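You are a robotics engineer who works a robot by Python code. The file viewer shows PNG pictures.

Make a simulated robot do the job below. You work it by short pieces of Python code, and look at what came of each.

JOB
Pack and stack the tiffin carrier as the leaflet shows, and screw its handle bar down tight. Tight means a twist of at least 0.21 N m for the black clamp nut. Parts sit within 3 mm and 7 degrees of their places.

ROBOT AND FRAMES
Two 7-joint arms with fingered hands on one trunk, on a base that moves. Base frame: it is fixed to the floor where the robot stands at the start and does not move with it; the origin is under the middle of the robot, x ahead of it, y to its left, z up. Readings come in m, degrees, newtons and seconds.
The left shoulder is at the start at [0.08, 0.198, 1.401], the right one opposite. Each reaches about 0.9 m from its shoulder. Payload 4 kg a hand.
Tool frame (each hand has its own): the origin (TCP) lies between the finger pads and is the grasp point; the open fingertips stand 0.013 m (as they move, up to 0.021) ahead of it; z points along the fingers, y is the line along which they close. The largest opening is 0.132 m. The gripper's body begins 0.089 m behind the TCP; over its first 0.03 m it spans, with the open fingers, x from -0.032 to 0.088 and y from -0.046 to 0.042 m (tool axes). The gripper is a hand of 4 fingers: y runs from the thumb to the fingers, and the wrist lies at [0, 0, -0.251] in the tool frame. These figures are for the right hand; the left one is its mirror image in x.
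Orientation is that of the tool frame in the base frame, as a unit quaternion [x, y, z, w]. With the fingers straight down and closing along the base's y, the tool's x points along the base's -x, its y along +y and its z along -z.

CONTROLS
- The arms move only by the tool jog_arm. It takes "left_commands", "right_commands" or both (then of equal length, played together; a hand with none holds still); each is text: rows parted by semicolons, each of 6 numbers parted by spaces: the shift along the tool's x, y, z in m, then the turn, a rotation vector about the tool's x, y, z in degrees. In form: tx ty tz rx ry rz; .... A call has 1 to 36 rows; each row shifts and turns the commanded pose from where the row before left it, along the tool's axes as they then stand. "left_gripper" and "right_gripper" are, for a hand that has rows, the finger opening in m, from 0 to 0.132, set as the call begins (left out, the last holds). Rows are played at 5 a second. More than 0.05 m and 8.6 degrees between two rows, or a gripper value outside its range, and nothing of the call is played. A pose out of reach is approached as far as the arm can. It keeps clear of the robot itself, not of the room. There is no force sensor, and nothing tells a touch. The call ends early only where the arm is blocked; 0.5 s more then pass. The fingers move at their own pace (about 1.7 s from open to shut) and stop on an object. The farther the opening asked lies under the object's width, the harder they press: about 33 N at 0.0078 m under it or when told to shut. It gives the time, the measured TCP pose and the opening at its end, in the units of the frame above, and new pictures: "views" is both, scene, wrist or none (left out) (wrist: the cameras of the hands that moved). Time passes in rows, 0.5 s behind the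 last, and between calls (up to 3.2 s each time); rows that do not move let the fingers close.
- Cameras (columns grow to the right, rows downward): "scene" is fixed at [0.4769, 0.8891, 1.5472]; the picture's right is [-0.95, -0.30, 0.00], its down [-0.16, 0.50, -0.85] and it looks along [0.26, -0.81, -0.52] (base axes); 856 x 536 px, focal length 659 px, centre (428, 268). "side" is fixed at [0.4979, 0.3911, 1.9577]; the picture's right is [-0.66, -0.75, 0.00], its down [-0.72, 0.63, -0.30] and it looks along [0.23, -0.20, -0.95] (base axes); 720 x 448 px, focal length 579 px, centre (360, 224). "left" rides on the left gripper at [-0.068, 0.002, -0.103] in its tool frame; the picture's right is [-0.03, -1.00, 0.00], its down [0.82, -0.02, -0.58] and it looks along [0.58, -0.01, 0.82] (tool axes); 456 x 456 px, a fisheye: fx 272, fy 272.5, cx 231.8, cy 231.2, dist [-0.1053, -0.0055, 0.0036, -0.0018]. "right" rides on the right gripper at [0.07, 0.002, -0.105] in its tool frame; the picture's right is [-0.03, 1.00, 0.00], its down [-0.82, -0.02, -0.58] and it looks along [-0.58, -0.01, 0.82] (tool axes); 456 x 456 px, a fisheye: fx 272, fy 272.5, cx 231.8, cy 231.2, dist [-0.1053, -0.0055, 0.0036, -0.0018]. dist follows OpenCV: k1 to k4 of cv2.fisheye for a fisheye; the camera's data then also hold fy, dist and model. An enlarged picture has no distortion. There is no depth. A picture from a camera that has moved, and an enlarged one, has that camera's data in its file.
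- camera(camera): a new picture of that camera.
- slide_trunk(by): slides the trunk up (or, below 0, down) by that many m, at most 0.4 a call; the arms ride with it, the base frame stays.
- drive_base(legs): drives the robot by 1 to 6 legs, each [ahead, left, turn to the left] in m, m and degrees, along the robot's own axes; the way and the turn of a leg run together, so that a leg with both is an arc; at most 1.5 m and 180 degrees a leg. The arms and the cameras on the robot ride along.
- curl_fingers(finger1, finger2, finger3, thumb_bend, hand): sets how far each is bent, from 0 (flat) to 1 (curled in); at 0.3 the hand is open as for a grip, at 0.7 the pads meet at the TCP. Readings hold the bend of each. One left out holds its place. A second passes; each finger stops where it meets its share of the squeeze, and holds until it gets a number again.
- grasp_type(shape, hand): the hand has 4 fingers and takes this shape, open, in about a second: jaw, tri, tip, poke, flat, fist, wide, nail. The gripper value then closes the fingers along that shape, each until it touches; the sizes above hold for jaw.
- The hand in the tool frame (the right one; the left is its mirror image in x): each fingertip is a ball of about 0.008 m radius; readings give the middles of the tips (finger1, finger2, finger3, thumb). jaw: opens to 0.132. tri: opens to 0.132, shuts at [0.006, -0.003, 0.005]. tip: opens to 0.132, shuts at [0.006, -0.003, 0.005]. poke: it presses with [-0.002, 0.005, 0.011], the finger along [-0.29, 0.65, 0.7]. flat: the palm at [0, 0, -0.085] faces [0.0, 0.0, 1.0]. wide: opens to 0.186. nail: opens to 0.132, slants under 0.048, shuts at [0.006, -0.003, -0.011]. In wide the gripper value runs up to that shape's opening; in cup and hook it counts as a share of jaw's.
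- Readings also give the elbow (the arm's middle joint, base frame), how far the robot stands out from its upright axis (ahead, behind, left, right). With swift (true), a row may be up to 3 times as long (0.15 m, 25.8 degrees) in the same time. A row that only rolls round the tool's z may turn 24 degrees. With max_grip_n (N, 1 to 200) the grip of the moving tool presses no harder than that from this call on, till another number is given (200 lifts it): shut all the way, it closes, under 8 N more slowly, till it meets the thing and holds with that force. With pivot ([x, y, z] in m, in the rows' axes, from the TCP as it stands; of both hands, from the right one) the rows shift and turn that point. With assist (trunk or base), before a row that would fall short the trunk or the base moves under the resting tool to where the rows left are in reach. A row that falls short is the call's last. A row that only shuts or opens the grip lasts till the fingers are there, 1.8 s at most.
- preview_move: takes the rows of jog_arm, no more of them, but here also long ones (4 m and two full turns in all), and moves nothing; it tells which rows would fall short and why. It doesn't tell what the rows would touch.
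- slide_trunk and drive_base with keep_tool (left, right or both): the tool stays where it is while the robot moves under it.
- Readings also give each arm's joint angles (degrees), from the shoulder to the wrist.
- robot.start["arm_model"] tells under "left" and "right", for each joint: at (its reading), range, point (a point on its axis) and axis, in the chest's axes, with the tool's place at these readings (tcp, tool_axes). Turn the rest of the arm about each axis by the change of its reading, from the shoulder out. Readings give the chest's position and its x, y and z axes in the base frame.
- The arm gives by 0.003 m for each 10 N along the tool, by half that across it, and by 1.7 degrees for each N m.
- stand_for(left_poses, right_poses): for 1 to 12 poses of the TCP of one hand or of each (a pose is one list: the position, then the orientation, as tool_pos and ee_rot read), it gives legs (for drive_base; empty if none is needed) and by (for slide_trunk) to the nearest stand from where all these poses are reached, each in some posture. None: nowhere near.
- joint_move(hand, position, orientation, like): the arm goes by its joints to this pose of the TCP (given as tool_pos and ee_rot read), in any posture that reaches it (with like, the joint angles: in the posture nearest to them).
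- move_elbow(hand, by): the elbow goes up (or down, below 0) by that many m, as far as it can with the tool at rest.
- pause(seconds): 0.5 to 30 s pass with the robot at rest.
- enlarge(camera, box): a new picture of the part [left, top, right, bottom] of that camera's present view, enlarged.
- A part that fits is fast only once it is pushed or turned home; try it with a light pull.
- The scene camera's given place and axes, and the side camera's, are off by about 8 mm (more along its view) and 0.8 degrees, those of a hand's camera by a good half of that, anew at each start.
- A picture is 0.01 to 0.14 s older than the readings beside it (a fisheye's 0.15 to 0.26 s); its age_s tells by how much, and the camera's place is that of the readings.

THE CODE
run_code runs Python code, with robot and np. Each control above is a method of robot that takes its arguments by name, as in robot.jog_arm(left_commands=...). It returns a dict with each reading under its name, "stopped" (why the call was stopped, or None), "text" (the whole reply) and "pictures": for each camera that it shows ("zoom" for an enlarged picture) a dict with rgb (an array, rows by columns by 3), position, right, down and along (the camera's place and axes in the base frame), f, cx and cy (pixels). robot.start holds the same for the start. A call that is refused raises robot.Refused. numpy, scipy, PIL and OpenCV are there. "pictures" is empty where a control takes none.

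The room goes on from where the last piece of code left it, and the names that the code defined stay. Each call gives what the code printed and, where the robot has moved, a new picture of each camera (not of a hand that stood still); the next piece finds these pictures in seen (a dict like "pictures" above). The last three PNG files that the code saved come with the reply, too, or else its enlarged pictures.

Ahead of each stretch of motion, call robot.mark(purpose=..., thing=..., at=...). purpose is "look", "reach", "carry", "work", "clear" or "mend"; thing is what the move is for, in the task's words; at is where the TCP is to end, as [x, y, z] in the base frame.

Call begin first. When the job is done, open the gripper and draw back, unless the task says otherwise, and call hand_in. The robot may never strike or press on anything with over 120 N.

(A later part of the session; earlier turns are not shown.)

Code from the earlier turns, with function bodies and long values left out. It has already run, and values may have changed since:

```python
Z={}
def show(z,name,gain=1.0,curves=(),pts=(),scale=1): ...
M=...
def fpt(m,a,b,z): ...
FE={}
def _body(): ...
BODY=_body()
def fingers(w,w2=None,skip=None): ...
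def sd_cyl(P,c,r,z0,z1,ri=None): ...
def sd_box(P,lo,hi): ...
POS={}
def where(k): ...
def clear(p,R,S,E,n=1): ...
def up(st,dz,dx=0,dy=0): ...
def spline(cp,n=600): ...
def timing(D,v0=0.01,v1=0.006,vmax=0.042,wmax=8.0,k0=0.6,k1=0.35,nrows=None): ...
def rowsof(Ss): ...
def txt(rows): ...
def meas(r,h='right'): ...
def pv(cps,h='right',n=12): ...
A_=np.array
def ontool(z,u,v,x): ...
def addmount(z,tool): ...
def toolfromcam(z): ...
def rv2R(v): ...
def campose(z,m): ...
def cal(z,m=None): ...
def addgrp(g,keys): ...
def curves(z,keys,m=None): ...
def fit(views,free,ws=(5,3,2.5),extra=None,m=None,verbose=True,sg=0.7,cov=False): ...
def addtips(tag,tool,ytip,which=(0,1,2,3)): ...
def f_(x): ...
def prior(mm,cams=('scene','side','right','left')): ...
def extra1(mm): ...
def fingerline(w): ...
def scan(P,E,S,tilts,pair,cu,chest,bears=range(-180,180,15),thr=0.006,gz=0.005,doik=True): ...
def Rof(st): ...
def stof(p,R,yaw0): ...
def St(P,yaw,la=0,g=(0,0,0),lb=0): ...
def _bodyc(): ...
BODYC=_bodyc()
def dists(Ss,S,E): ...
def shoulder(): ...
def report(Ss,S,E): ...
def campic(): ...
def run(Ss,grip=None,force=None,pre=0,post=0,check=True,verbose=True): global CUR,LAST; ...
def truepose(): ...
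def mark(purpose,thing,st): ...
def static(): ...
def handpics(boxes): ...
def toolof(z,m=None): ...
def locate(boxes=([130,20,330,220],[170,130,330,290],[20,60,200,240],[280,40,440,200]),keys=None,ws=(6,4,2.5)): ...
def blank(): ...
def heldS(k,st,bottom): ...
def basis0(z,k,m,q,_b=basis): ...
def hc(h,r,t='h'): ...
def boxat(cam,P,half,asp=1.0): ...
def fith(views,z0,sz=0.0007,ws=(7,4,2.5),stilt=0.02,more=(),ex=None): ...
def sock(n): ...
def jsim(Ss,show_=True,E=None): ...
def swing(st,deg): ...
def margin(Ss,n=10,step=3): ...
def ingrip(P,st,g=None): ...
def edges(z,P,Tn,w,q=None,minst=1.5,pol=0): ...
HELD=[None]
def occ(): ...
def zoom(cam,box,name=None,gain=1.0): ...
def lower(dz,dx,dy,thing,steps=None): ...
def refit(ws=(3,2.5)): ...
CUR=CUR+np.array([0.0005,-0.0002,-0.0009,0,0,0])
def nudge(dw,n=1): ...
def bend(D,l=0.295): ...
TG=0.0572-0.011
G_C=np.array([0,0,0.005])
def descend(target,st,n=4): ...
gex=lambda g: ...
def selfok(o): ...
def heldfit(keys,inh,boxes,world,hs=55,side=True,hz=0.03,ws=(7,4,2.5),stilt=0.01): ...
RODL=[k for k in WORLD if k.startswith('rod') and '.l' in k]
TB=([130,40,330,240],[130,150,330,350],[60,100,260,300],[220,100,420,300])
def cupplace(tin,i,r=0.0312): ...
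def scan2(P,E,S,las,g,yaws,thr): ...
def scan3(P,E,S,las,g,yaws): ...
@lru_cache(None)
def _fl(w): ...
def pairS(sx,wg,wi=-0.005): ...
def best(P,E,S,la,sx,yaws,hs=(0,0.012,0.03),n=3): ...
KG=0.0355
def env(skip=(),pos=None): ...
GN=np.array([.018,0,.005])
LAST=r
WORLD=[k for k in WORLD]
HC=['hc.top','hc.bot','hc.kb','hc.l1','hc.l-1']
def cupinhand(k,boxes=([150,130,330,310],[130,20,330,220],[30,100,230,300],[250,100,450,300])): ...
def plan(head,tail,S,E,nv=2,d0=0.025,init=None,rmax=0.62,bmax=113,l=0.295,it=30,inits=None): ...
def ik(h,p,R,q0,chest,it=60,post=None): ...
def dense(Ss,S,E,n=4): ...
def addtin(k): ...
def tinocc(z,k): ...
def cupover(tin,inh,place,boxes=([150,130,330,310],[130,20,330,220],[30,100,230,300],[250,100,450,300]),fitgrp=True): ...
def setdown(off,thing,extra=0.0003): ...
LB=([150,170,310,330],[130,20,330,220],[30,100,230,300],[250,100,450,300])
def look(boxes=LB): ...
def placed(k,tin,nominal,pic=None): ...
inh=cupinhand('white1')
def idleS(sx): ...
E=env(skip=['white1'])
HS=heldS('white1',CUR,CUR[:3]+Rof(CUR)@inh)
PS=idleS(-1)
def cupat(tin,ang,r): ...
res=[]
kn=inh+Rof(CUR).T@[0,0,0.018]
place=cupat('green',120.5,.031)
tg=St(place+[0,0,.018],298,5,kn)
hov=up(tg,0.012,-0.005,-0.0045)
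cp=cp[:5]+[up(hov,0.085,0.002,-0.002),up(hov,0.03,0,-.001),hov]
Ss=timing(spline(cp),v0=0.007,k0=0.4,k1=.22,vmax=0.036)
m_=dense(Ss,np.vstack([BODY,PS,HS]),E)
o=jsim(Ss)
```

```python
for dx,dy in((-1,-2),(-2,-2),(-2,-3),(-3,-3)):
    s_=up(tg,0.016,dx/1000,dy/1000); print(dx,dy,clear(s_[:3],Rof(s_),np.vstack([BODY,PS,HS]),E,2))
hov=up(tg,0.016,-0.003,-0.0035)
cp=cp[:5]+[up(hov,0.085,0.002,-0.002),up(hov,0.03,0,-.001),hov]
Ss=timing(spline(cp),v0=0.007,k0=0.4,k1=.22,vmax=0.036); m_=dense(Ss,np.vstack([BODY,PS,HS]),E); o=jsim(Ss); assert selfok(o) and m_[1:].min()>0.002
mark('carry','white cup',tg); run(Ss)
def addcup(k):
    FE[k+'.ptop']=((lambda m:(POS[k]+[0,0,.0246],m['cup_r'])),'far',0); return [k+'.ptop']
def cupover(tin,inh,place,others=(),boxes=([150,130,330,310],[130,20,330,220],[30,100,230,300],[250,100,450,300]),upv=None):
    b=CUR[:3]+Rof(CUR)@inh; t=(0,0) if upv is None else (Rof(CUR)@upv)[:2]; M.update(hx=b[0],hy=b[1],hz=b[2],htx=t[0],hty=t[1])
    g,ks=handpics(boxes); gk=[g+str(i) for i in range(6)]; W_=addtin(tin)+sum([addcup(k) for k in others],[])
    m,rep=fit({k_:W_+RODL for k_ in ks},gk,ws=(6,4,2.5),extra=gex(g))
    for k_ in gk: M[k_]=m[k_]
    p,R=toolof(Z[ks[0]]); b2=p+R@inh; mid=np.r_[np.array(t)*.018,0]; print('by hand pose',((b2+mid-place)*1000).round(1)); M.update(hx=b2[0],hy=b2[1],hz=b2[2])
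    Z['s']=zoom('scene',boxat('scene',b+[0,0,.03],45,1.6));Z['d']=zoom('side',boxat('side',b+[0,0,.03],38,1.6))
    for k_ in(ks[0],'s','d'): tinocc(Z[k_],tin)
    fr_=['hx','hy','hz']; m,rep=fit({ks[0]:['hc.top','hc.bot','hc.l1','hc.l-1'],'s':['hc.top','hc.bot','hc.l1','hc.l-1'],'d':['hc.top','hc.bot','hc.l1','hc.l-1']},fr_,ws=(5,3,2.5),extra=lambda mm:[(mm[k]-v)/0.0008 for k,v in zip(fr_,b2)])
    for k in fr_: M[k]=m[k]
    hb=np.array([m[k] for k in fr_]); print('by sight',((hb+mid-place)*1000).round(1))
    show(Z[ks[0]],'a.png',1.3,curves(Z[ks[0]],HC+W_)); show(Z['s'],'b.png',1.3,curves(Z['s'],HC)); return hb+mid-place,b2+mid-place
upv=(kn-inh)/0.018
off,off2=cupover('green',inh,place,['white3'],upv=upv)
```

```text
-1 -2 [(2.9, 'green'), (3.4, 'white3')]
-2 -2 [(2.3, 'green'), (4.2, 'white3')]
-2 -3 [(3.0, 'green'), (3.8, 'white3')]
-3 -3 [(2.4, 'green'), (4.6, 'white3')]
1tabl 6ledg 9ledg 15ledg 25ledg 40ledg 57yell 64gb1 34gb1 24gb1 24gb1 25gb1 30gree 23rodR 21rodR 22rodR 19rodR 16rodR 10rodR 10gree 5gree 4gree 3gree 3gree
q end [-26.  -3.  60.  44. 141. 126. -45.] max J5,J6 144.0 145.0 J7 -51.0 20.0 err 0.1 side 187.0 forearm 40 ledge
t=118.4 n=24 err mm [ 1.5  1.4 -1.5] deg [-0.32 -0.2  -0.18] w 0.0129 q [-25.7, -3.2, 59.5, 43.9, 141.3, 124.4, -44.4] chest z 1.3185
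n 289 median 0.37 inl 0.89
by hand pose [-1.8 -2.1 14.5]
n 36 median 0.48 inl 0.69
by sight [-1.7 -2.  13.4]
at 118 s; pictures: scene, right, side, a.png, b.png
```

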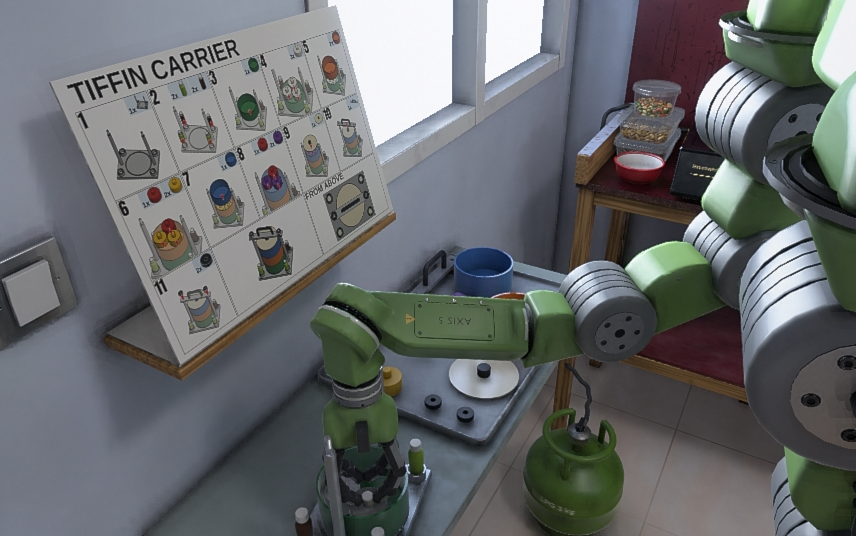

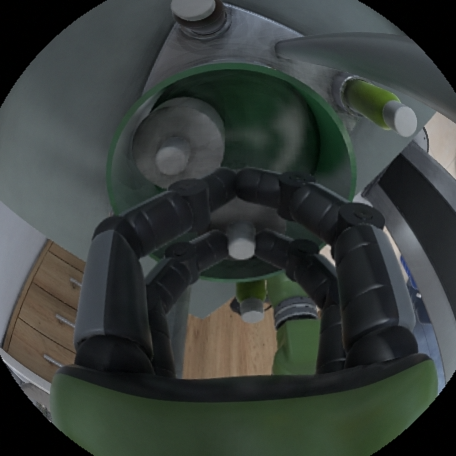

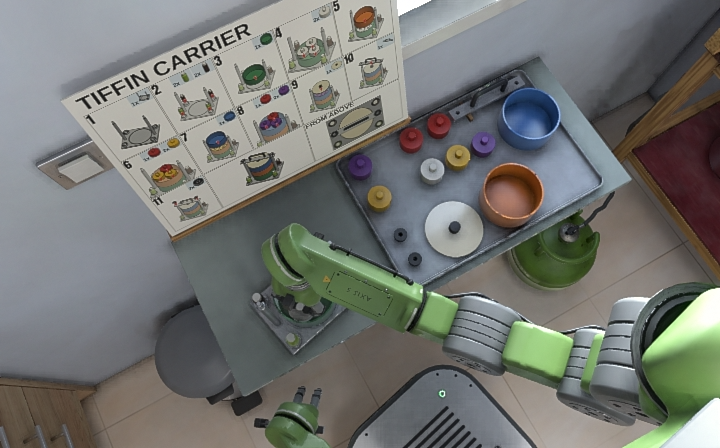

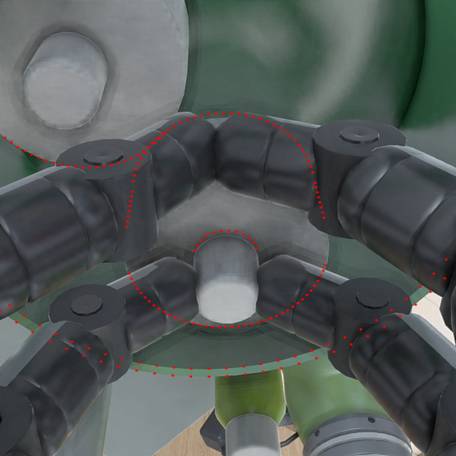

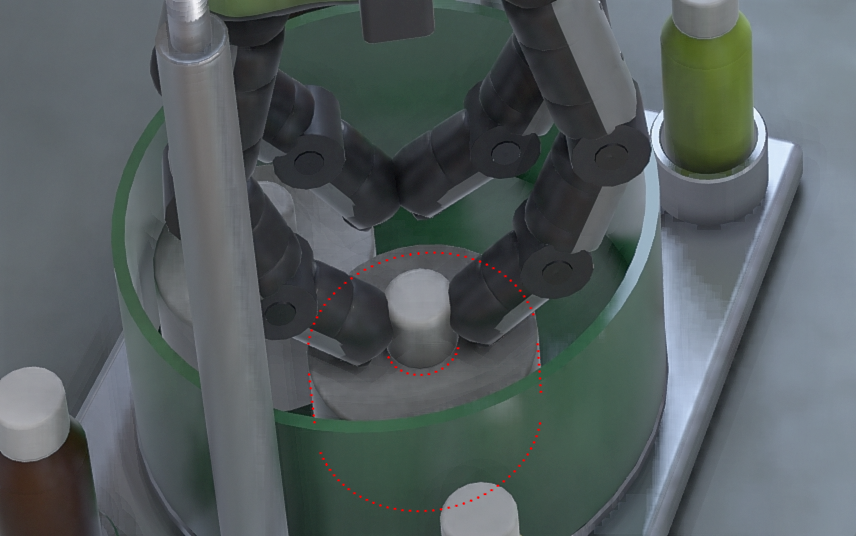

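```python
setdown(off2,'white cup',extra=0.0)
def release(sx,b=0.645):
    global LAST
    kw=dict(finger1=b,thumb_bend=b) if sx>0 else dict(finger2=b,finger3=b)
    r=robot.curl_fingers(hand='right',**kw); LAST=r; print(r['right_fingertips'],r['stopped'])
POS['white1']=place.copy()
mark('clear','white cup',up(CUR,0.04)); release(-1)
z=zoom('scene',boxat('scene',POS['green']+[0,0,.04],45,1.6),'a.png',1.3)
print(best(where('white2')+[0,0,KG],env(skip=['white2']),np.vstack([BODY,fingers(.025)]),3,1,range(180,350,10),n=8))
for la in(0,3,5): print(la,best(cupplace('green',2)+[0,0,KG],env(skip=['white2']),np.vstack([BODY,pairS(1,.0185)]),la,1,range(235,248,1),n=1))
```

```text
t=119.5 n=4 err mm [-1.   1.6 -1.1] deg [-0.32 -0.16 -0.02] w 0.0129 q [-25.9, -2.2, 56.7, 43.8, 143.0, 121.6, -42.6] chest z 1.3186
[[0.0177, 0.0039, 0.0011], [-0.0182, 0.0193, 0.0033], [-0.0183, -0.0184, 0.0057], [0.0182, -0.0073, 0.002]] None
320:16.8yello(J5 134,J7 -117) 310:16.3ledge(J5 134,J7 -107) 210:15.8ledge(J5 140,J7 -2) 300:15.7ledge(J5 135,J7 -97) 190:15.6red1(J5 139,J7 18) 220:15.2ledge(J5 139,J7 -13) 290:15.1ledge(J5 136,J7 -86) 330:14.9yello(J5 133,J7 -128)
0 240:2.3white(J5 130,J7 6)
3 241:2.3green(J5 133,J7 6)
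5 244:0.8green(J5 136,J7 4)
at 120 s; pictures: scene, right, side, a.png
```

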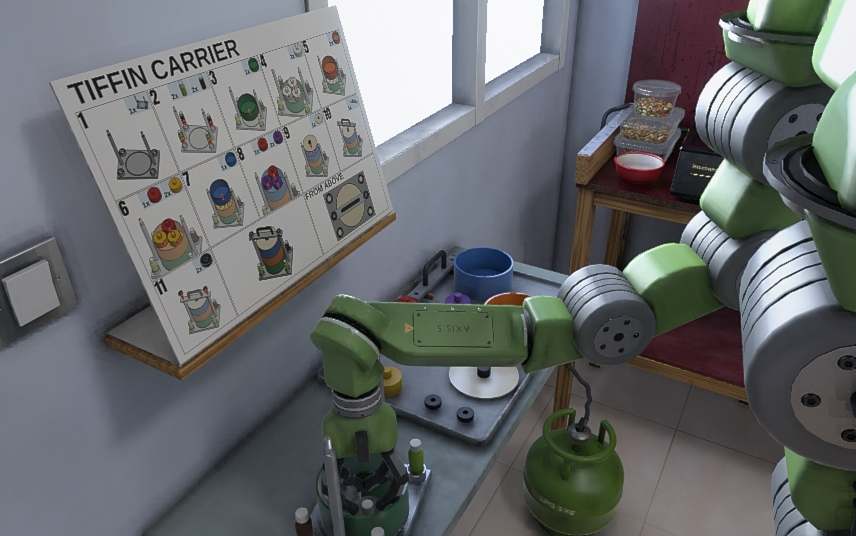

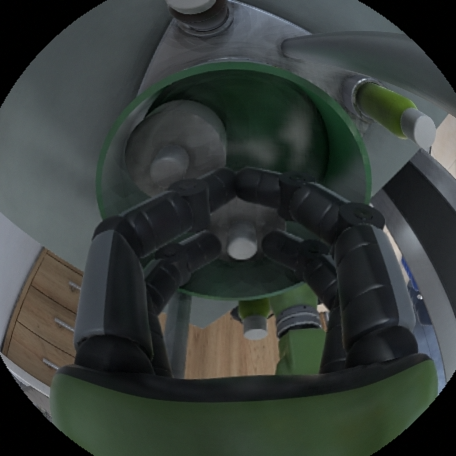

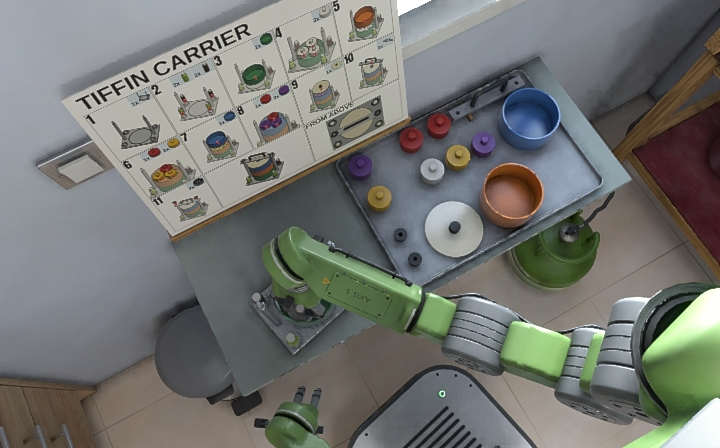

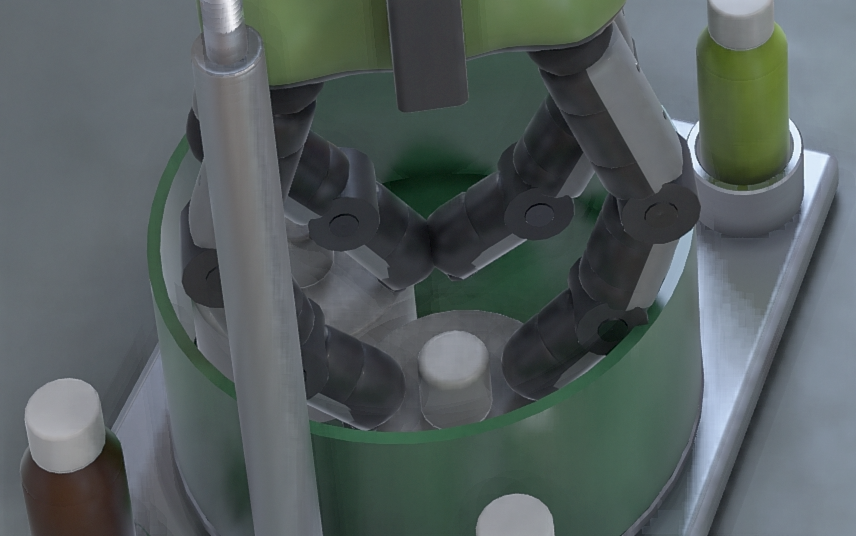

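```python
def fetch(thing,g,hov,lift,vias,Sstart,w=0.025,appr=(0.014,-0.004),minc=0.004):
    HELD[0]=False; E=env(); a=lift[-1]; d_=a-lift[-2] if len(lift)>1 else a-CUR
    Sa=timing(spline([CUR]+lift),v0=0.006,k0=0.6,v1=0.022,k1=.8); m1=dense(Sa,np.vstack([BODY,Sstart]),E)
    nxt=a+d_/max(np.linalg.norm(d_[:3]),1e-6)*0.012*np.array([1,1,1,0,0,0])
    cp=plan([a,nxt],[up(hov,*appr),hov],np.vstack([BODYC,fingers(w)]),E,nv=len(vias),inits=[[A_(v) for v in vias]],it=20)
    Sb=timing(spline(cp),v0=0.022,v1=0.007,vmax=0.038); m2=dense(Sb,np.vstack([BODY,fingers(w)]),E); o=jsim(np.vstack([Sa,Sb,[g]]))
    assert selfok(o) and o[:,7].max()<1 and m1[1:].min()>0.001 and m2.min()>minc
    t=robot.preview_move(right_commands=txt(rowsof(np.vstack([Sa,Sb[1:]])[::1 if len(Sa)+len(Sb)<37 else 2])))['text']; assert 'short' not in t,t
    run(Sa); mark('reach',thing,g); run(Sb,grip=w)
gW=St(where('white2')+[0,0,KG+.0005],225,1.5,GN)
fetch('white cup',gW,up(gW,0.015),[up(CUR,0.03,0.001,-0.001),up(CUR,0.06,0.0,0.0)],[[.72,.35,.96,270,3,0],[.63,.27,.92,240,0,0],[.74,.03,.88,228,1,0]],pairS(-1,.022))
st,ks=look(); placed('white1','green',POS['white1']); placed('white3','green',POS['white3'],'a.png')
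```

```text
0gree 3whit 9whit 12rodR
costs [np.float64(0.642)]
11rodR 18rodR 25rodR 23rodR 20rodR 22rodR 23rodR 42rodR 65rodR 52ledg 31ledg 25ledg 24ledg 18ledg 12ledg 10ledg 9ledg
q end [ 19.   6.  47.  44. 141. 119. -14.] max J5,J6 143.0 140.0 J7 -50.0 -14.0 err 0.2 side 183.0 forearm 19 ledge
t=121.8 n=4 err mm [-0.4  0.5 -0.8] deg [-0.32 -0.2  -0.18] w 0.0001 q [-25.8, -3.8, 67.8, 42.1, 135.1, 134.2, -50.0] chest z 1.3119
t=126.1 n=17 err mm [ 0.1  0.5 -0.7] deg [-0.08  0.16 -0.19] w 0.0233 q [19.4, 5.0, 48.9, 47.1, 138.1, 124.4, -17.2] chest z 1.3115
n 482 median 0.21 inl 0.88
cam off [-1.  -1.6 -0.   0.5 -0.9 -0.1] seen-cmd mm [ 0.   0.1 -0.6] [-0.14  0.3  -0.13]
[('hc.top', 40, 0.13), ('hc.kt', 12, 1.76), ('hc.top', 30, 0.24), ('hc.bot', 11, 0.13), ('hc.kb', 10, 1.26), ('hc.l-1', 8, 0.14), ('hc.kt', 10, 2.0), ('hc.topn', 15, 0.61)]
sd mm [np.float64(0.1), np.float64(0.1), np.float64(0.2), np.float64(1.9), np.float64(1.9)] tilt deg [ 0. -0.]
white1 r 31.7 ang 122.6 z 6.8
[('hc.top', 22, 0.26), ('hc.bot', 10, 1.24), ('hc.kb', 9, 1.66), ('hc.l1', 6, 1.9), ('hc.l-1', 8, 0.07), ('hc.kt', 11, 1.59), ('hc.top', 24, 0.78), ('hc.bot', 29, 0.2), ('hc.kb', 10, 1.09), ('hc.l1', 8, 0.25), ('hc.l-1', 8, 0.37), ('hc.kt', 10, 2.5), ('hc.topn', 29, 0.92)]
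sd mm [np.float64(0.1), np.float64(0.1), np.float64(0.2), np.float64(1.9), np.float64(1.9)] tilt deg [-0. -0.]
white3 r 31.6 ang 1.3 z 7.1
at 126 s; pictures: scene, right, side, a.png
```

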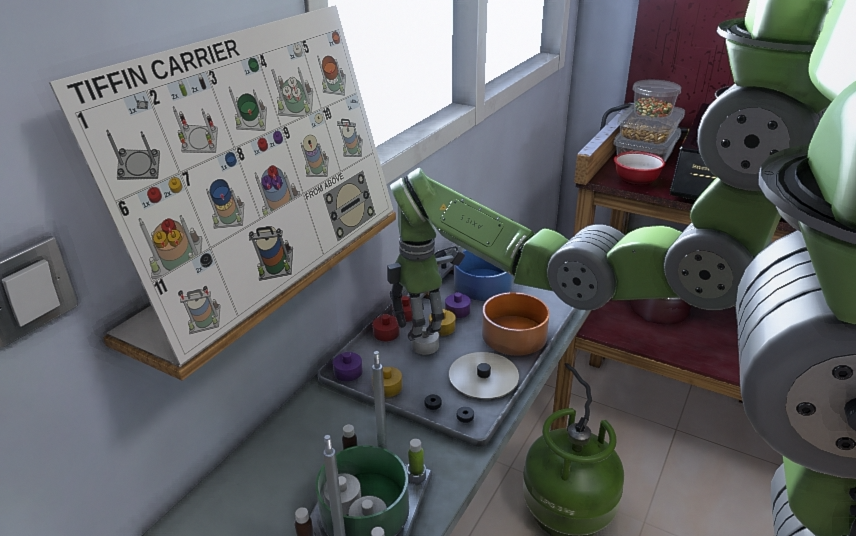

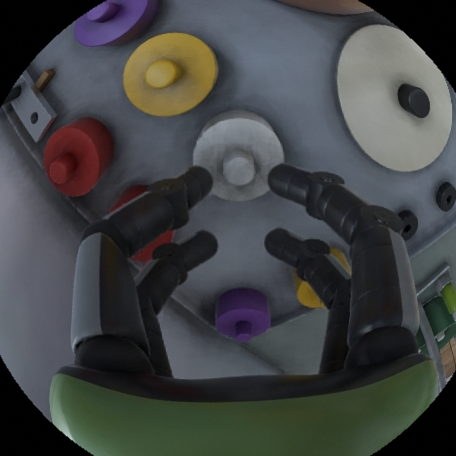

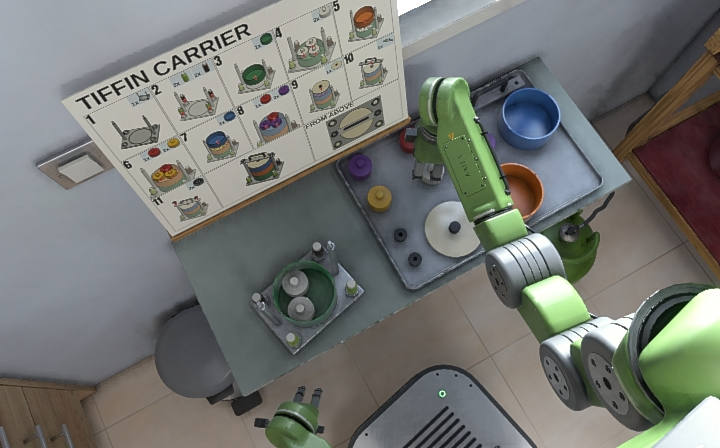

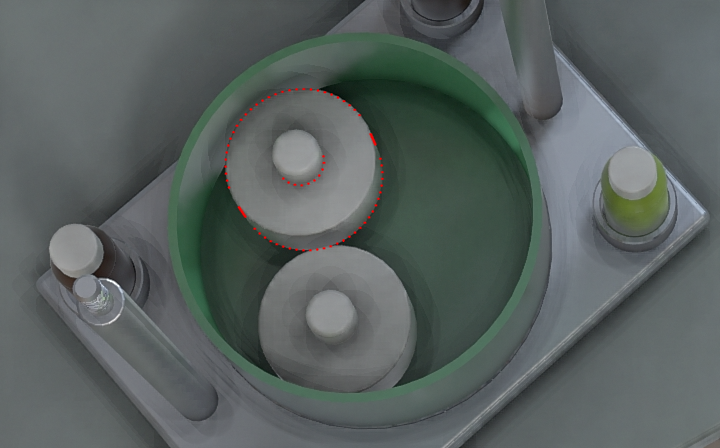

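```python
def pinch(k,g,st):
    descend(g,st,n=3); r=run([CUR],grip=0.010,force=12,post=1); print(r['right_fingertips']); return cupinhand(k)
def carrycup(k,thing,tin,inh,sx,place,yaw,la,hovoff,vias,others=(),lift=(0.016,-0.002),hi=0.06,minc=0.002,tiltmid=False,**kw):
    HELD[0]=True; E=env(skip=[k]); HS=heldS(k,CUR,CUR[:3]+Rof(CUR)@inh); PS=idleS(sx); upv=Rof(CUR).T@[0,0,1.]
    tg=St(place+[0,0,.018],yaw,la,inh+upv*.018); hov=up(tg,hovoff[2],hovoff[0],hovoff[1]); c=POS[tin][:2]-place[:2]; c=c/np.linalg.norm(c)*0.004
    print('final',clear(tg[:3],Rof(tg),np.vstack([BODY,pairS(sx,.018)]),E,3))
    top=up(tg,hi+0.012,hovoff[0]+c[0],hovoff[1]+c[1])
    cp=plan([CUR,up(CUR,*lift)],[top,(top+hov)/2,hov],np.vstack([BODYC,PS,HS]),E,nv=len(vias),inits=[[A_(v) for v in vias]],it=22,**kw)
    Ss=timing(spline(cp),v0=0.007,k0=0.4,k1=.22,vmax=0.036); m_=dense(Ss,np.vstack([BODY,PS,HS]),E); o=jsim(Ss); assert selfok(o) and m_[1:].min()>minc and o[:,7].max()<1
    mark('carry',thing,tg); run(Ss); return cupover(tin,inh,place,others,upv=upv)
inh=pinch('white2',gW,st)
place=cupat('green',241.3,.0312)
off,off2=carrycup('white2','white cup','green',inh,1,place,241.5,1.5,(0.0005,0.0015,0.032),[[.74,.06,.89,228,1.5,0],[.64,.25,.92,232,1.5,0],[.66,.335,.92,235,1.5,0]],['white3','white1'])
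```

```text
t=127.0 n=3 err mm [ 0.8  1.2 -0.8] deg [-0.18  0.35 -0.02] w 0.0233 q [19.5, 5.7, 46.5, 47.1, 139.7, 121.6, -15.7] chest z 1.3115
t=128.3 n=1 err mm [ 0.7  1.3 -1. ] deg [-0.18  0.31 -0.13] w 0.0104 q [19.5, 5.6, 46.5, 47.1, 139.8, 121.5, -15.7] chest z 1.3115
[[0.0175, 0.0146, 0.005], [-0.0181, 0.0044, 0.0027], [-0.0176, -0.0079, 0.0023], [0.0177, -0.0121, 0.005]]
[('hc.top', 20, 0.37), ('hc.bot', 18, 0.93), ('hc.kb', 13, 0.8), ('hc.l1', 8, 0.65), ('hc.l-1', 8, 1.36), ('hc.bot', 32, 0.23), ('hc.kb', 5, 1.37), ('hc.l-1', 8, 0.33), ('hc.bot', 21, 0.16), ('hc.l-1', 8, 0.47)]
sd mm [np.float64(0.1), np.float64(0.1), np.float64(0.1), np.float64(3.9), np.float64(4.2)] tilt deg [0. 0.]
moved [-1.1  0.9  0.2] knob in tool [18.6  0.9  5.1]
final [(2.4, 'green'), (2.5, 'white3'), (3.9, 'white1')]
costs [np.float64(0.639)]
1tabl 9tabl 11ledg 16ledg 23ledg 26lidk 27lidk 38nut2 40nut2 43nut2 40gb1 27gb1 22gb1 23gb1 16gree 17rodR 13rodR 13rodR 11gree 5gree 4gree 4gree
q end [-26.  -2.  54.  56. 130. 135.   4.] max J5,J6 140.0 148.0 J7 -20.0 5.0 err 0.1 side 184.0 forearm 20 ledge
t=133.2 n=22 err mm [ 1.1 -0.7  0.4] deg [-0.32  0.07 -0.26] w 0.0091 q [-25.5, -2.6, 54.0, 56.0, 130.7, 134.5, 4.7] chest z 1.3141
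n 352 median 0.29 inl 0.88
by hand pose [ 1.5  2.3 31.9]
n 117 median 0.46 inl 0.76
by sight [ 1.2  2.6 30.3]
at 133 s; pictures: scene, right, side, a.png, b.png
```

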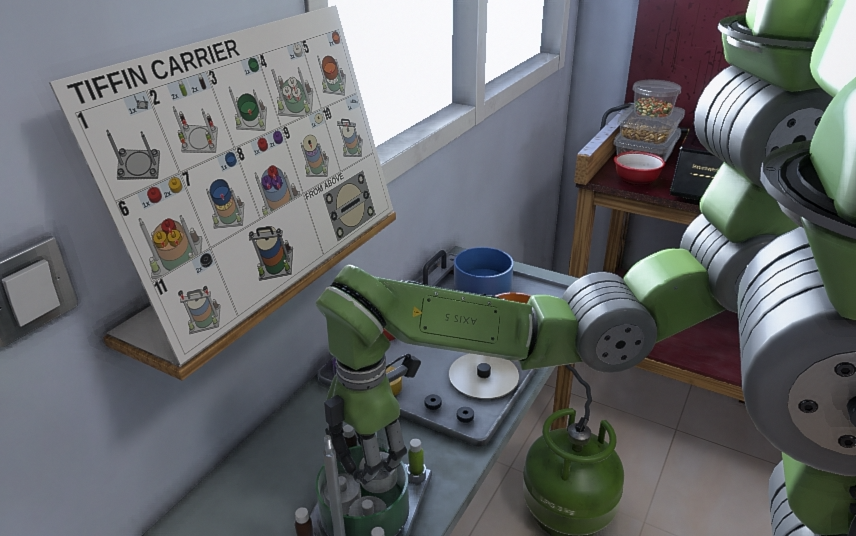

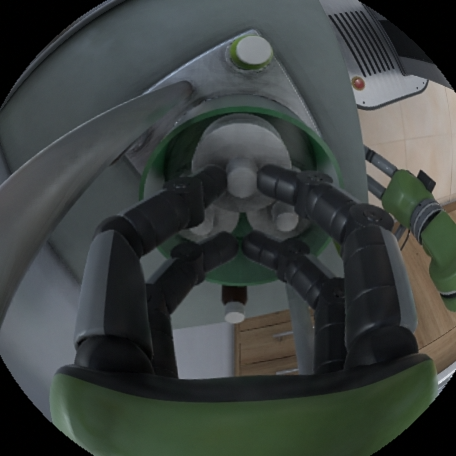

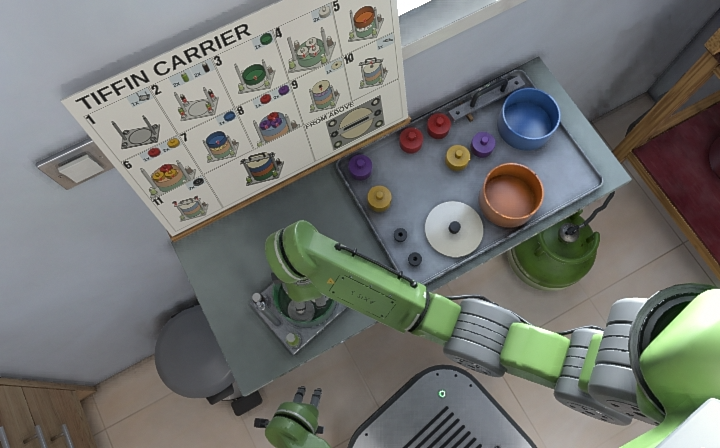

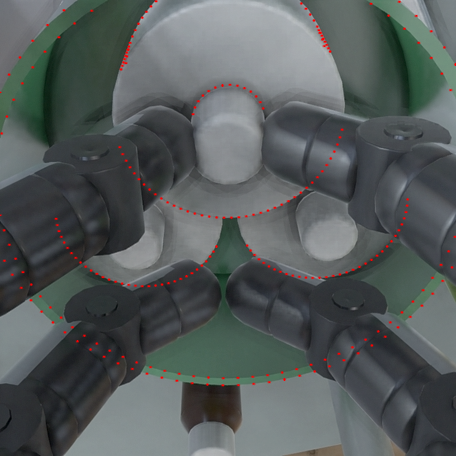

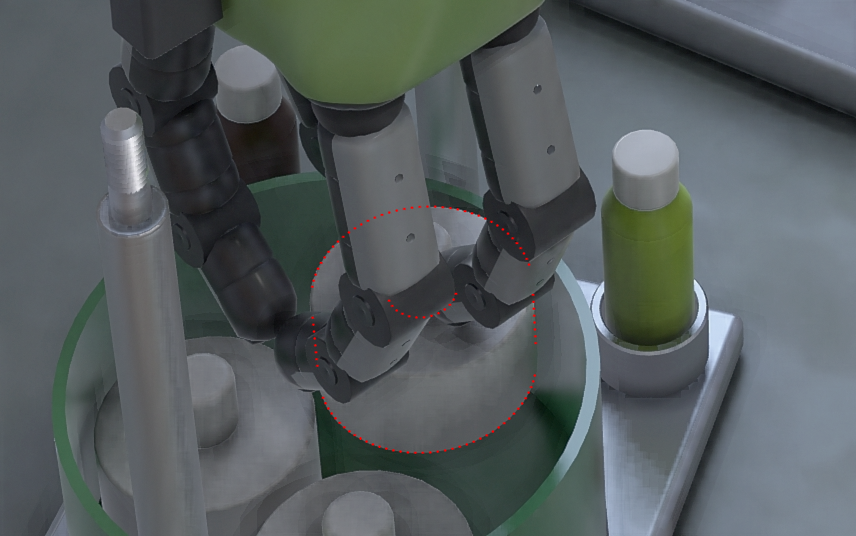

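```python
def sink(off,thing,extra=0.0003):
    dz=off[2]+extra; return lower(dz,-off[0],-off[1],thing,steps=[dz-0.001,dz-0.006,dz*0.55,dz*0.3,dz*0.1])
sink(off*0.7+off2*0.3,'white cup'); POS['white2']=place.copy()
mark('clear','white cup',up(CUR,0.04)); release(1,0.65)
Z['w']=zoom('right',[150,90,330,270],'b.png',1.3)
gT=St(where('orange')+[0,0,TG],235,0,G_C)
try:
    fetch('orange tin',gT,up(gT,0.026),[up(CUR,0.025,0.001,0.001),up(CUR,0.045,-0.005,0.002),up(CUR,0.055,-0.05,0.002),up(CUR,0.06,-0.095,-0.005)+[0,0,0,-8,0,0]],[[.66,.2,.91,235,0,0],[.72,.0,.90,235,0,0]],pairS(1,.021),w=0.129,appr=(0.02,0.005))
    st,ks=look(TB)
    for k in('white1','white3'): placed(k,'green',POS[k])
    placed('white2','green',POS['white2'],'a.png')
except AssertionError as e: print('refused',e)
```

```text
t=134.9 n=6 err mm [ 0.9 -0.   0.3] deg [-0.42  0.07 -0.26] w 0.0103 q [-25.2, -2.0, 48.8, 57.2, 134.7, 128.4, 8.4] chest z 1.3141
[[0.0171, 0.0155, 0.006], [-0.0171, 0.0089, 0.0049], [-0.0176, -0.0114, 0.0038], [0.0182, -0.0156, 0.006]] None
1gree 3whit 8rodR 7rodR 11rodR 33rodR
costs [np.float64(0.536)]
24rodR 24rodR 33gb1 52rodR 60rodR 61nut1 59ledg 47ledg 44ledg 30oran 23oran 22oran 21oran 18oran 13oran
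q end [ 40. -24.  69.  56. 135. 126. -50.] max J5,J6 135.0 148.0 J7 -53.0 8.0 err 0.1 side 152.0 forearm 52 rodR
trunk: [[0.007, 0.167], [0.011, 0.16], [0.016, 0.156], [0.021, 0.154], [0.024, 0.153], [0.025, 0.152], [0.027, 0.155]]
refused
at 136 s; pictures: scene, right, side, b.png
```

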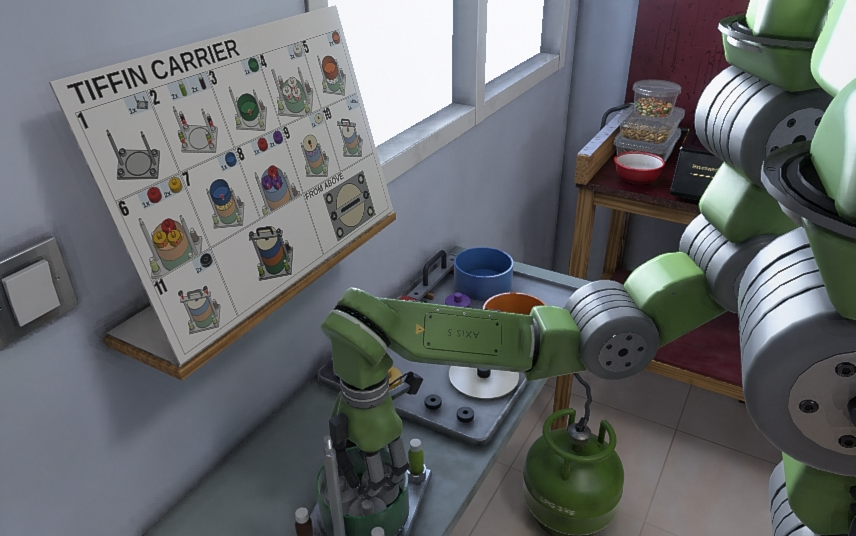

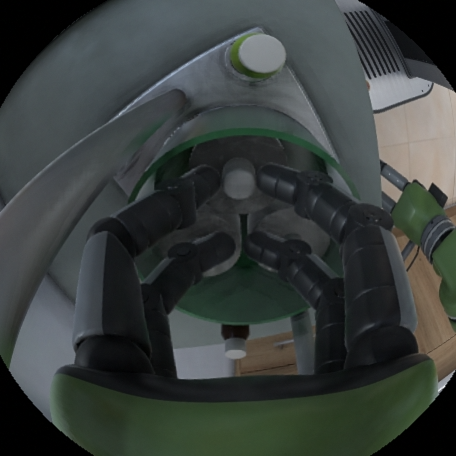

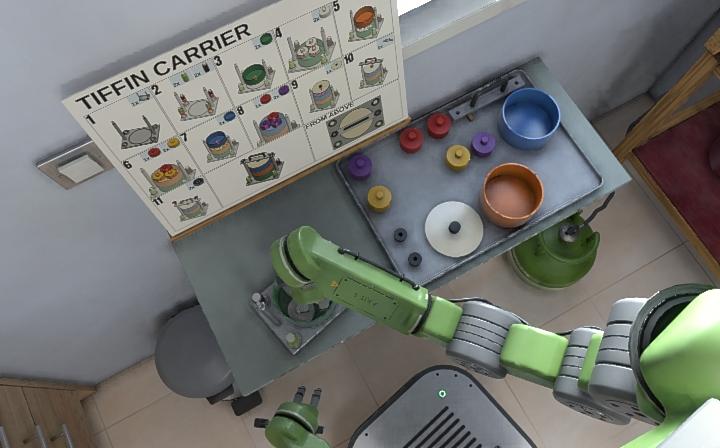

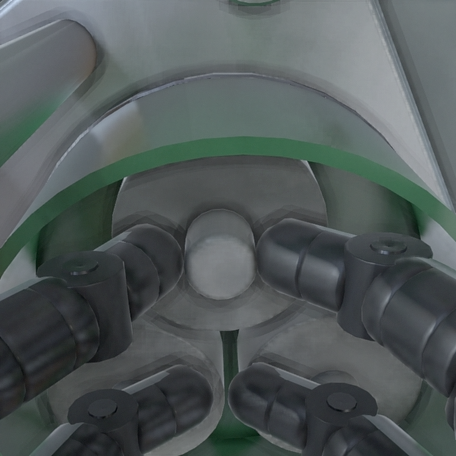

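```python
release(1,0.634)
hovT=up(gT,0.026); P=spline([CUR,up(CUR,0.05),up(CUR,0.06,-0.1),A_([.70,.15,.90,235,0,0]),A_([.72,-.05,.89,235,0,0]),up(hovT,.02),gT],22)
o=jsim(P); print(o[-8:,:4].round(0)); print(margin(P))
def inward(Ss,n=8,step=0.01):
    Ss=list(Ss); sh=shoulder(); d=sh[:2]-Ss[-1][:2]; d/=np.linalg.norm(d)
    return f'path rows {len(Ss)-1}: '+robot.preview_move(right_commands=txt(rowsof(Ss+[up(Ss[-1],0,*(d*step*(i+1))) for i in range(n)])))['text'].split('\n')[0][:170]
print(inward(P)); print(inward(P[:16])); print(inward(P[:14])); blank()
```

```text
[[0.0186, 0.0189, 0.0049], [-0.0171, 0.0089, 0.0049], [-0.0176, -0.0114, 0.0038], [0.0178, -0.0196, 0.005]] None
q end [ 40. -23.  68.  57. 135. 127. -50.] max J5,J6 135.0 147.0 J7 -52.0 8.0 err 0.0 side 154.0 forearm 52 rodR
[[ 21. -20.  73.  55.]
 [ 25. -19.  72.  53.]
 [ 29. -19.  73.  53.]
 [ 33. -21.  74.  54.]
 [ 36. -23.  74.  55.]
 [ 38. -24.  74.  56.]
 [ 40. -24.  71.  56.]
 [ 40. -23.  68.  57.]]
path rows 21: every row is in reach
path rows 21: every row is in reach
path rows 15: every row is in reach
path rows 13: every row is in reach
at 137 s; pictures: scene, right, side, n.png
```

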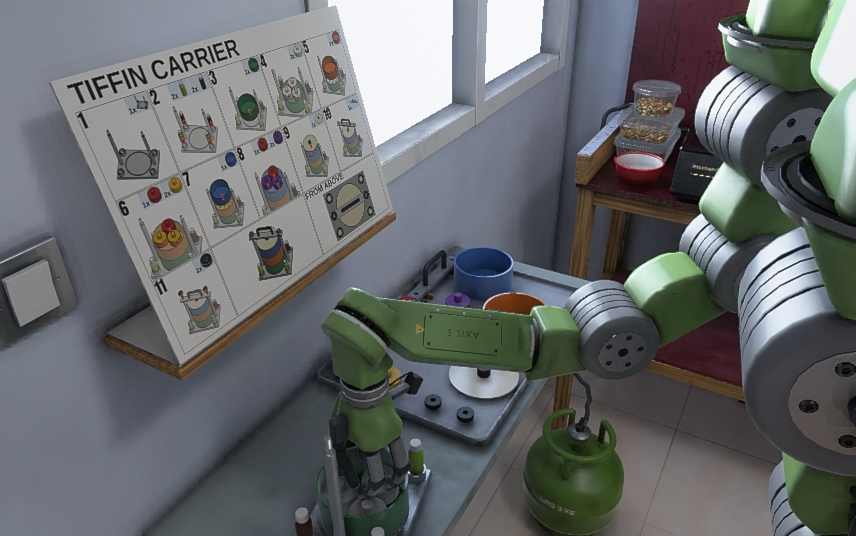

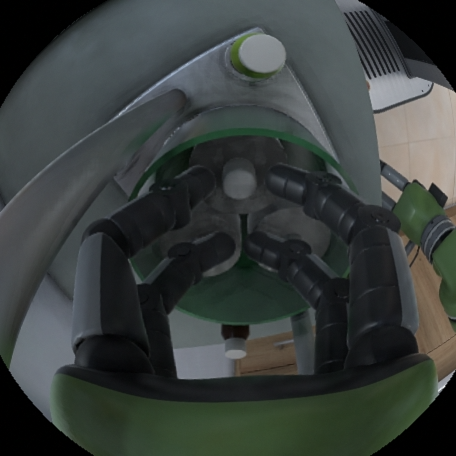

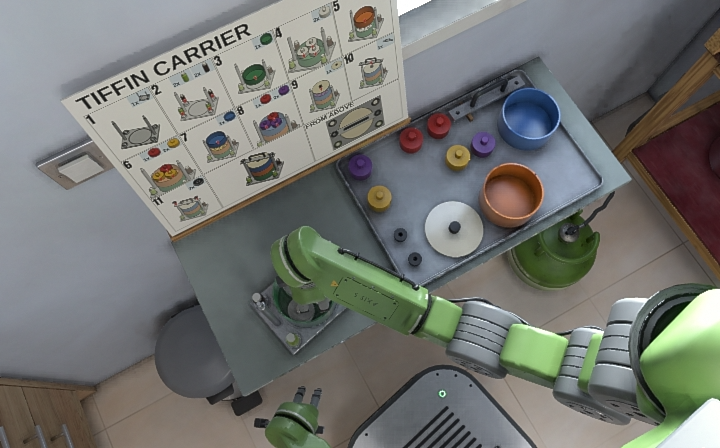

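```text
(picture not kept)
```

```python
def selfok(o):
    a=0.168*np.sin(np.radians(o[:,1])); x=0.079+a*np.cos(np.radians(o[:,0])); y=0.198+a*np.sin(np.radians(o[:,0]))
    bad=((x<-0.005)&(y<0.188))|((x<0.012)&(y<0.16))|(y<0.145)&(a<0)
    if bad.any(): print('trunk:',np.c_[x,y][bad].round(3).tolist())
    return not bad.any()
mark('clear','white cup',up(CUR,0.06,-0.095))
fetch('orange tin',gT,up(gT,0.026),[up(CUR,0.025,0.001,0.001),up(CUR,0.045,-0.005,0.002),up(CUR,0.055,-0.05,0.002),up(CUR,0.06,-0.095,-0.005)+[0,0,0,-8,0,0]],[[.68,.2,.91,235,0,0],[.74,.0,.90,235,0,0]],pairS(1,.022,.004),w=0.129,appr=(0.02,0.015))
st,ks=look(TB)
for k in('white1','white3'): placed(k,'green',POS[k])
placed('white2','green',POS['white2'],'a.png')
```

```text
1whit 3whit 8rodR 7rodR 11rodR 33rodR
costs [np.float64(0.535)]
24rodR 24rodR 31gb1 51rodR 59rodR 56nut1 57nut1 46ledg 44ledg 29oran 23oran 23oran 20oran 16oran 13oran
q end [ 40. -24.  69.  56. 135. 126. -50.] max J5,J6 135.0 148.0 J7 -53.0 8.0 err 0.1 side 152.0 forearm 52 rodR
t=139.0 n=6 err mm [-0.4  0.2 -1.6] deg [-0.11  0.04 -0.26] w 0.0234 q [-31.1, -25.7, 67.7, 72.3, 120.1, 148.1, 7.8] chest z 1.3137
t=142.6 n=15 err mm [-0.1  0.4 -0.1] deg [-0.23  0.36 -0.06] w 0.129 q [40.4, -25.9, 74.7, 54.9, 132.9, 130.5, -52.2] chest z 1.3118
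n 584 median 0.2 inl 0.91
cam off [-1.5 -0.4 -0.4 -0.1  0.2  1.9] seen-cmd mm [-1.1  0.2 -1.9] [-0.24  0.35  0.02]
[('hc.top', 40, 0.17), ('hc.kt', 12, 1.94), ('hc.top', 30, 0.22), ('hc.bot', 11, 0.12), ('hc.kb', 10, 1.42), ('hc.l-1', 8, 0.12), ('hc.kt', 10, 1.93), ('hc.topn', 15, 0.63)]
sd mm [np.float64(0.1), np.float64(0.1), np.float64(0.2), np.float64(1.9), np.float64(1.9)] tilt deg [ 0. -0.]
white1 r 31.6 ang 122.6 z 6.7
[('hc.top', 22, 0.2), ('hc.bot', 10, 1.14), ('hc.kb', 9, 1.71), ('hc.l1', 6, 2.01), ('hc.l-1', 8, 0.09), ('hc.kt', 11, 1.62), ('hc.top', 24, 0.72), ('hc.bot', 29, 0.23), ('hc.kb', 10, 1.17), ('hc.l1', 8, 0.29), ('hc.l-1', 8, 0.33), ('hc.kt', 10, 2.42), ('hc.topn', 29, 0.76)]
sd mm [np.float64(0.1), np.float64(0.1), np.float64(0.2), np.float64(1.9), np.float64(1.9)] tilt deg [ 0. -0.]
white3 r 31.5 ang 1.2 z 7.0
[('hc.top', 29, 0.25), ('hc.bot', 21, 0.5), ('hc.kb', 13, 1.47), ('hc.l1', 8, 1.31), ('hc.l-1', 8, 0.83), ('hc.kt', 12, 1.68), ('hc.top', 29, 0.64), ('hc.bot', 21, 0.27), ('hc.kb', 10, 1.75), ('hc.l1', 8, 0.44), ('hc.kt', 10, 2.42), ('hc.topn', 26, 0.72)]
sd mm [np.float64(0.1), np.float64(0.1), np.float64(0.2), np.float64(1.8), np.float64(1.9)] tilt deg [ 0.1 -0. ]
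white2 r 31.5 ang -115.5 z 7.2
at 143 s; pictures: scene, right, side, a.png
```

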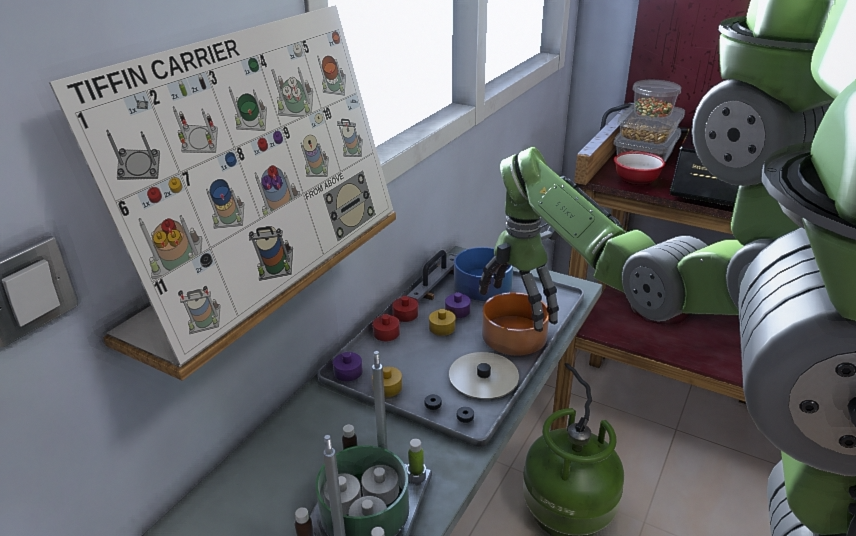

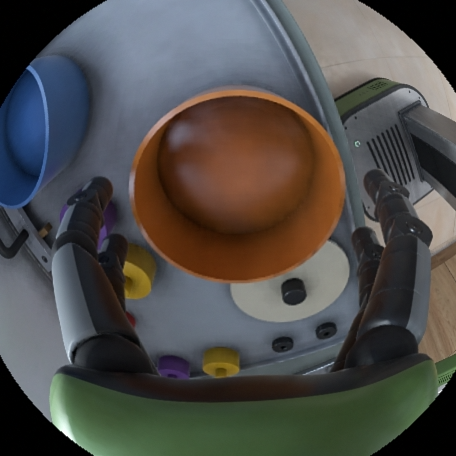

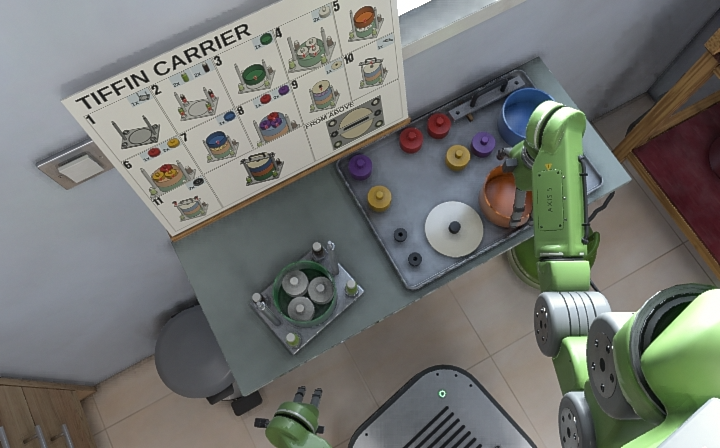

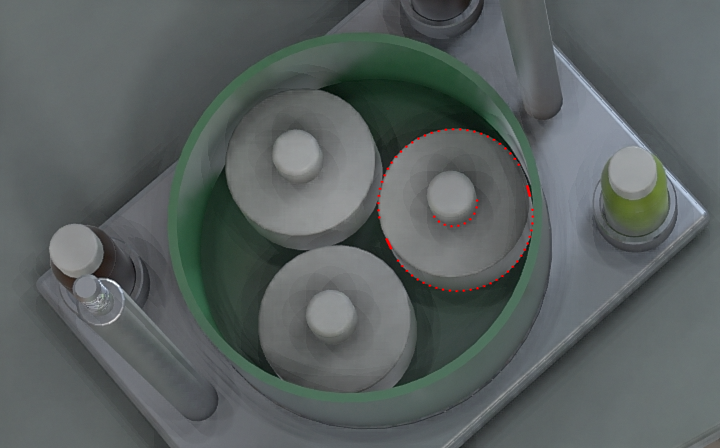

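```python
Z['fd']=zoom('side',boxat('side',POS['green']+[0,0,.04],55,1.6)); Z['fs']=zoom('scene',[270,400,490,536]); Z['fs2']=zoom('scene',[290,340,450,460])
FK=[k for k in WORLD if k.startswith('rod')]+['sockB.ro','sockD.ro']
m,rep=fit({'fd':FK,'fs':FK,'fs2':FK},['fx','fy','fa'],ws=(3,2.5)); print([(k,round((m[k]-M[k])*1000,2)) for k in('fx','fy','fa')])
for k,a0 in(('white3',0),('white1',120),('white2',-120)):
    for views in({'d':['hc.top','hc.bot']},{'s':['hc.top']}):
        p=POS[k]; M.update(hx=p[0],hy=p[1],hz=POS['green'][2]+0.0069,htx=0,hty=0)
        m,rep=fit(views,['hx','hy'],ws=(3,2.5),verbose=False); nom=cupat('green',a0,.031); print(k,list(views),np.round([(m['hx']-nom[0])*1000,(m['hy']-nom[1])*1000],2),round(np.hypot(m['hx']-nom[0],m['hy']-nom[1])*1000,2))
blank()
```

```text
n 524 median 0.24 inl 0.87
[('fx', np.float64(0.06)), ('fy', np.float64(-0.07)), ('fa', np.float64(-0.41))]
white3 ['d'] [0.56 0.63] 0.84
white3 ['s'] [0.72 0.68] 1.0
white1 ['d'] [-1.47 -0.08] 1.47
white1 ['s'] [-1.56 -0.01] 1.56
white2 ['d'] [ 2.14 -1.67] 2.72
white2 ['s'] [ 2.2  -1.59] 2.72
at 143 s; pictures: n.png
```

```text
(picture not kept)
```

```python
HELD[0]=False; E=env()
gM=St(POS['white2']+[0,0,KG+.001],244,1.5,GN); hov=up(gM,0.022,0.001,0.002)
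cp=plan([CUR,up(CUR,0.012,0.015)],[up(hov,0.028,-0.002),hov],np.vstack([BODYC,fingers(.03)]),E,nv=3,inits=[[A_([.73,.0,.90,235,0,0]),A_([.65,.22,.91,232,0,0]),A_([.66,.335,.91,233,1,0])]],it=20)
Ss=timing(spline(cp),v0=0.01,v1=0.006,k1=.28,vmax=0.036); m_=dense(Ss,np.vstack([BODY,fingers(.021)]),E); dense(Ss[:9],np.vstack([BODY,fingers(.1)]),E); o=jsim(Ss); assert selfok(o) and m_.min()>0.004
mark('mend','white cup',gM); run(Ss,grip=0.0215)
r=robot.curl_fingers(finger2=0.72,finger3=0.72,hand='right'); LAST=r; print(r['right_fingertips'])
st,ks=locate(LB,keys=addtin('green')+RODL+sum([addcup(k) for k in('white1','white2','white3')],[]))
print(clear(gM[:3],Rof(gM),np.vstack([BODY,pairS(1,.0215,0.0)]),env(skip=['white2']),3))
show(Z[ks[0]],'a.png',1.3,curves(Z[ks[0]],['white2.ptop','white1.ptop','white3.ptop','green.ro']))
```

```text
costs [np.float64(0.66)]
24oran 21oran 21oran 32oran 43oran 54ledg 61ledg 78ledg 82rodR 67rodR 47gb1 28gb1 24gb1 27gb1 23rodR 17rodR 13rodR 11rodR 11rodR 12rodR
7oran 14oran 22oran 33oran 50oran 54ledg 61ledg 78ledg
q end [-26.  -3.  55.  53. 133. 132.   4.] max J5,J6 133.0 140.0 J7 -52.0 4.0 err 0.2 side 151.0 forearm 71 rodR
t=146.9 n=20 err mm [ 1.2 -0.4  0.2] deg [0.01 0.05 0.11] w 0.0217 q [-25.2, -2.7, 54.3, 54.3, 132.6, 132.2, 3.2] chest z 1.3118
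[[0.0177, 0.0183, 0.005], [-0.018, 0.0066, 0.0044], [-0.0171, -0.0071, 0.0033], [0.0175, -0.019, 0.0047]]
n 346 median 0.37 inl 0.81
cam off [-0.1 -0.5 -0.8 -0.6 -0.9 -1.8] seen-cmd mm [ 1.2  0.1 -1.2] [-0.04  0.04 -0.01]
[(1.1, 'white3'), (1.4, 'green'), (2.5, 'white1')]
at 148 s; pictures: scene, right, side, a.png
```

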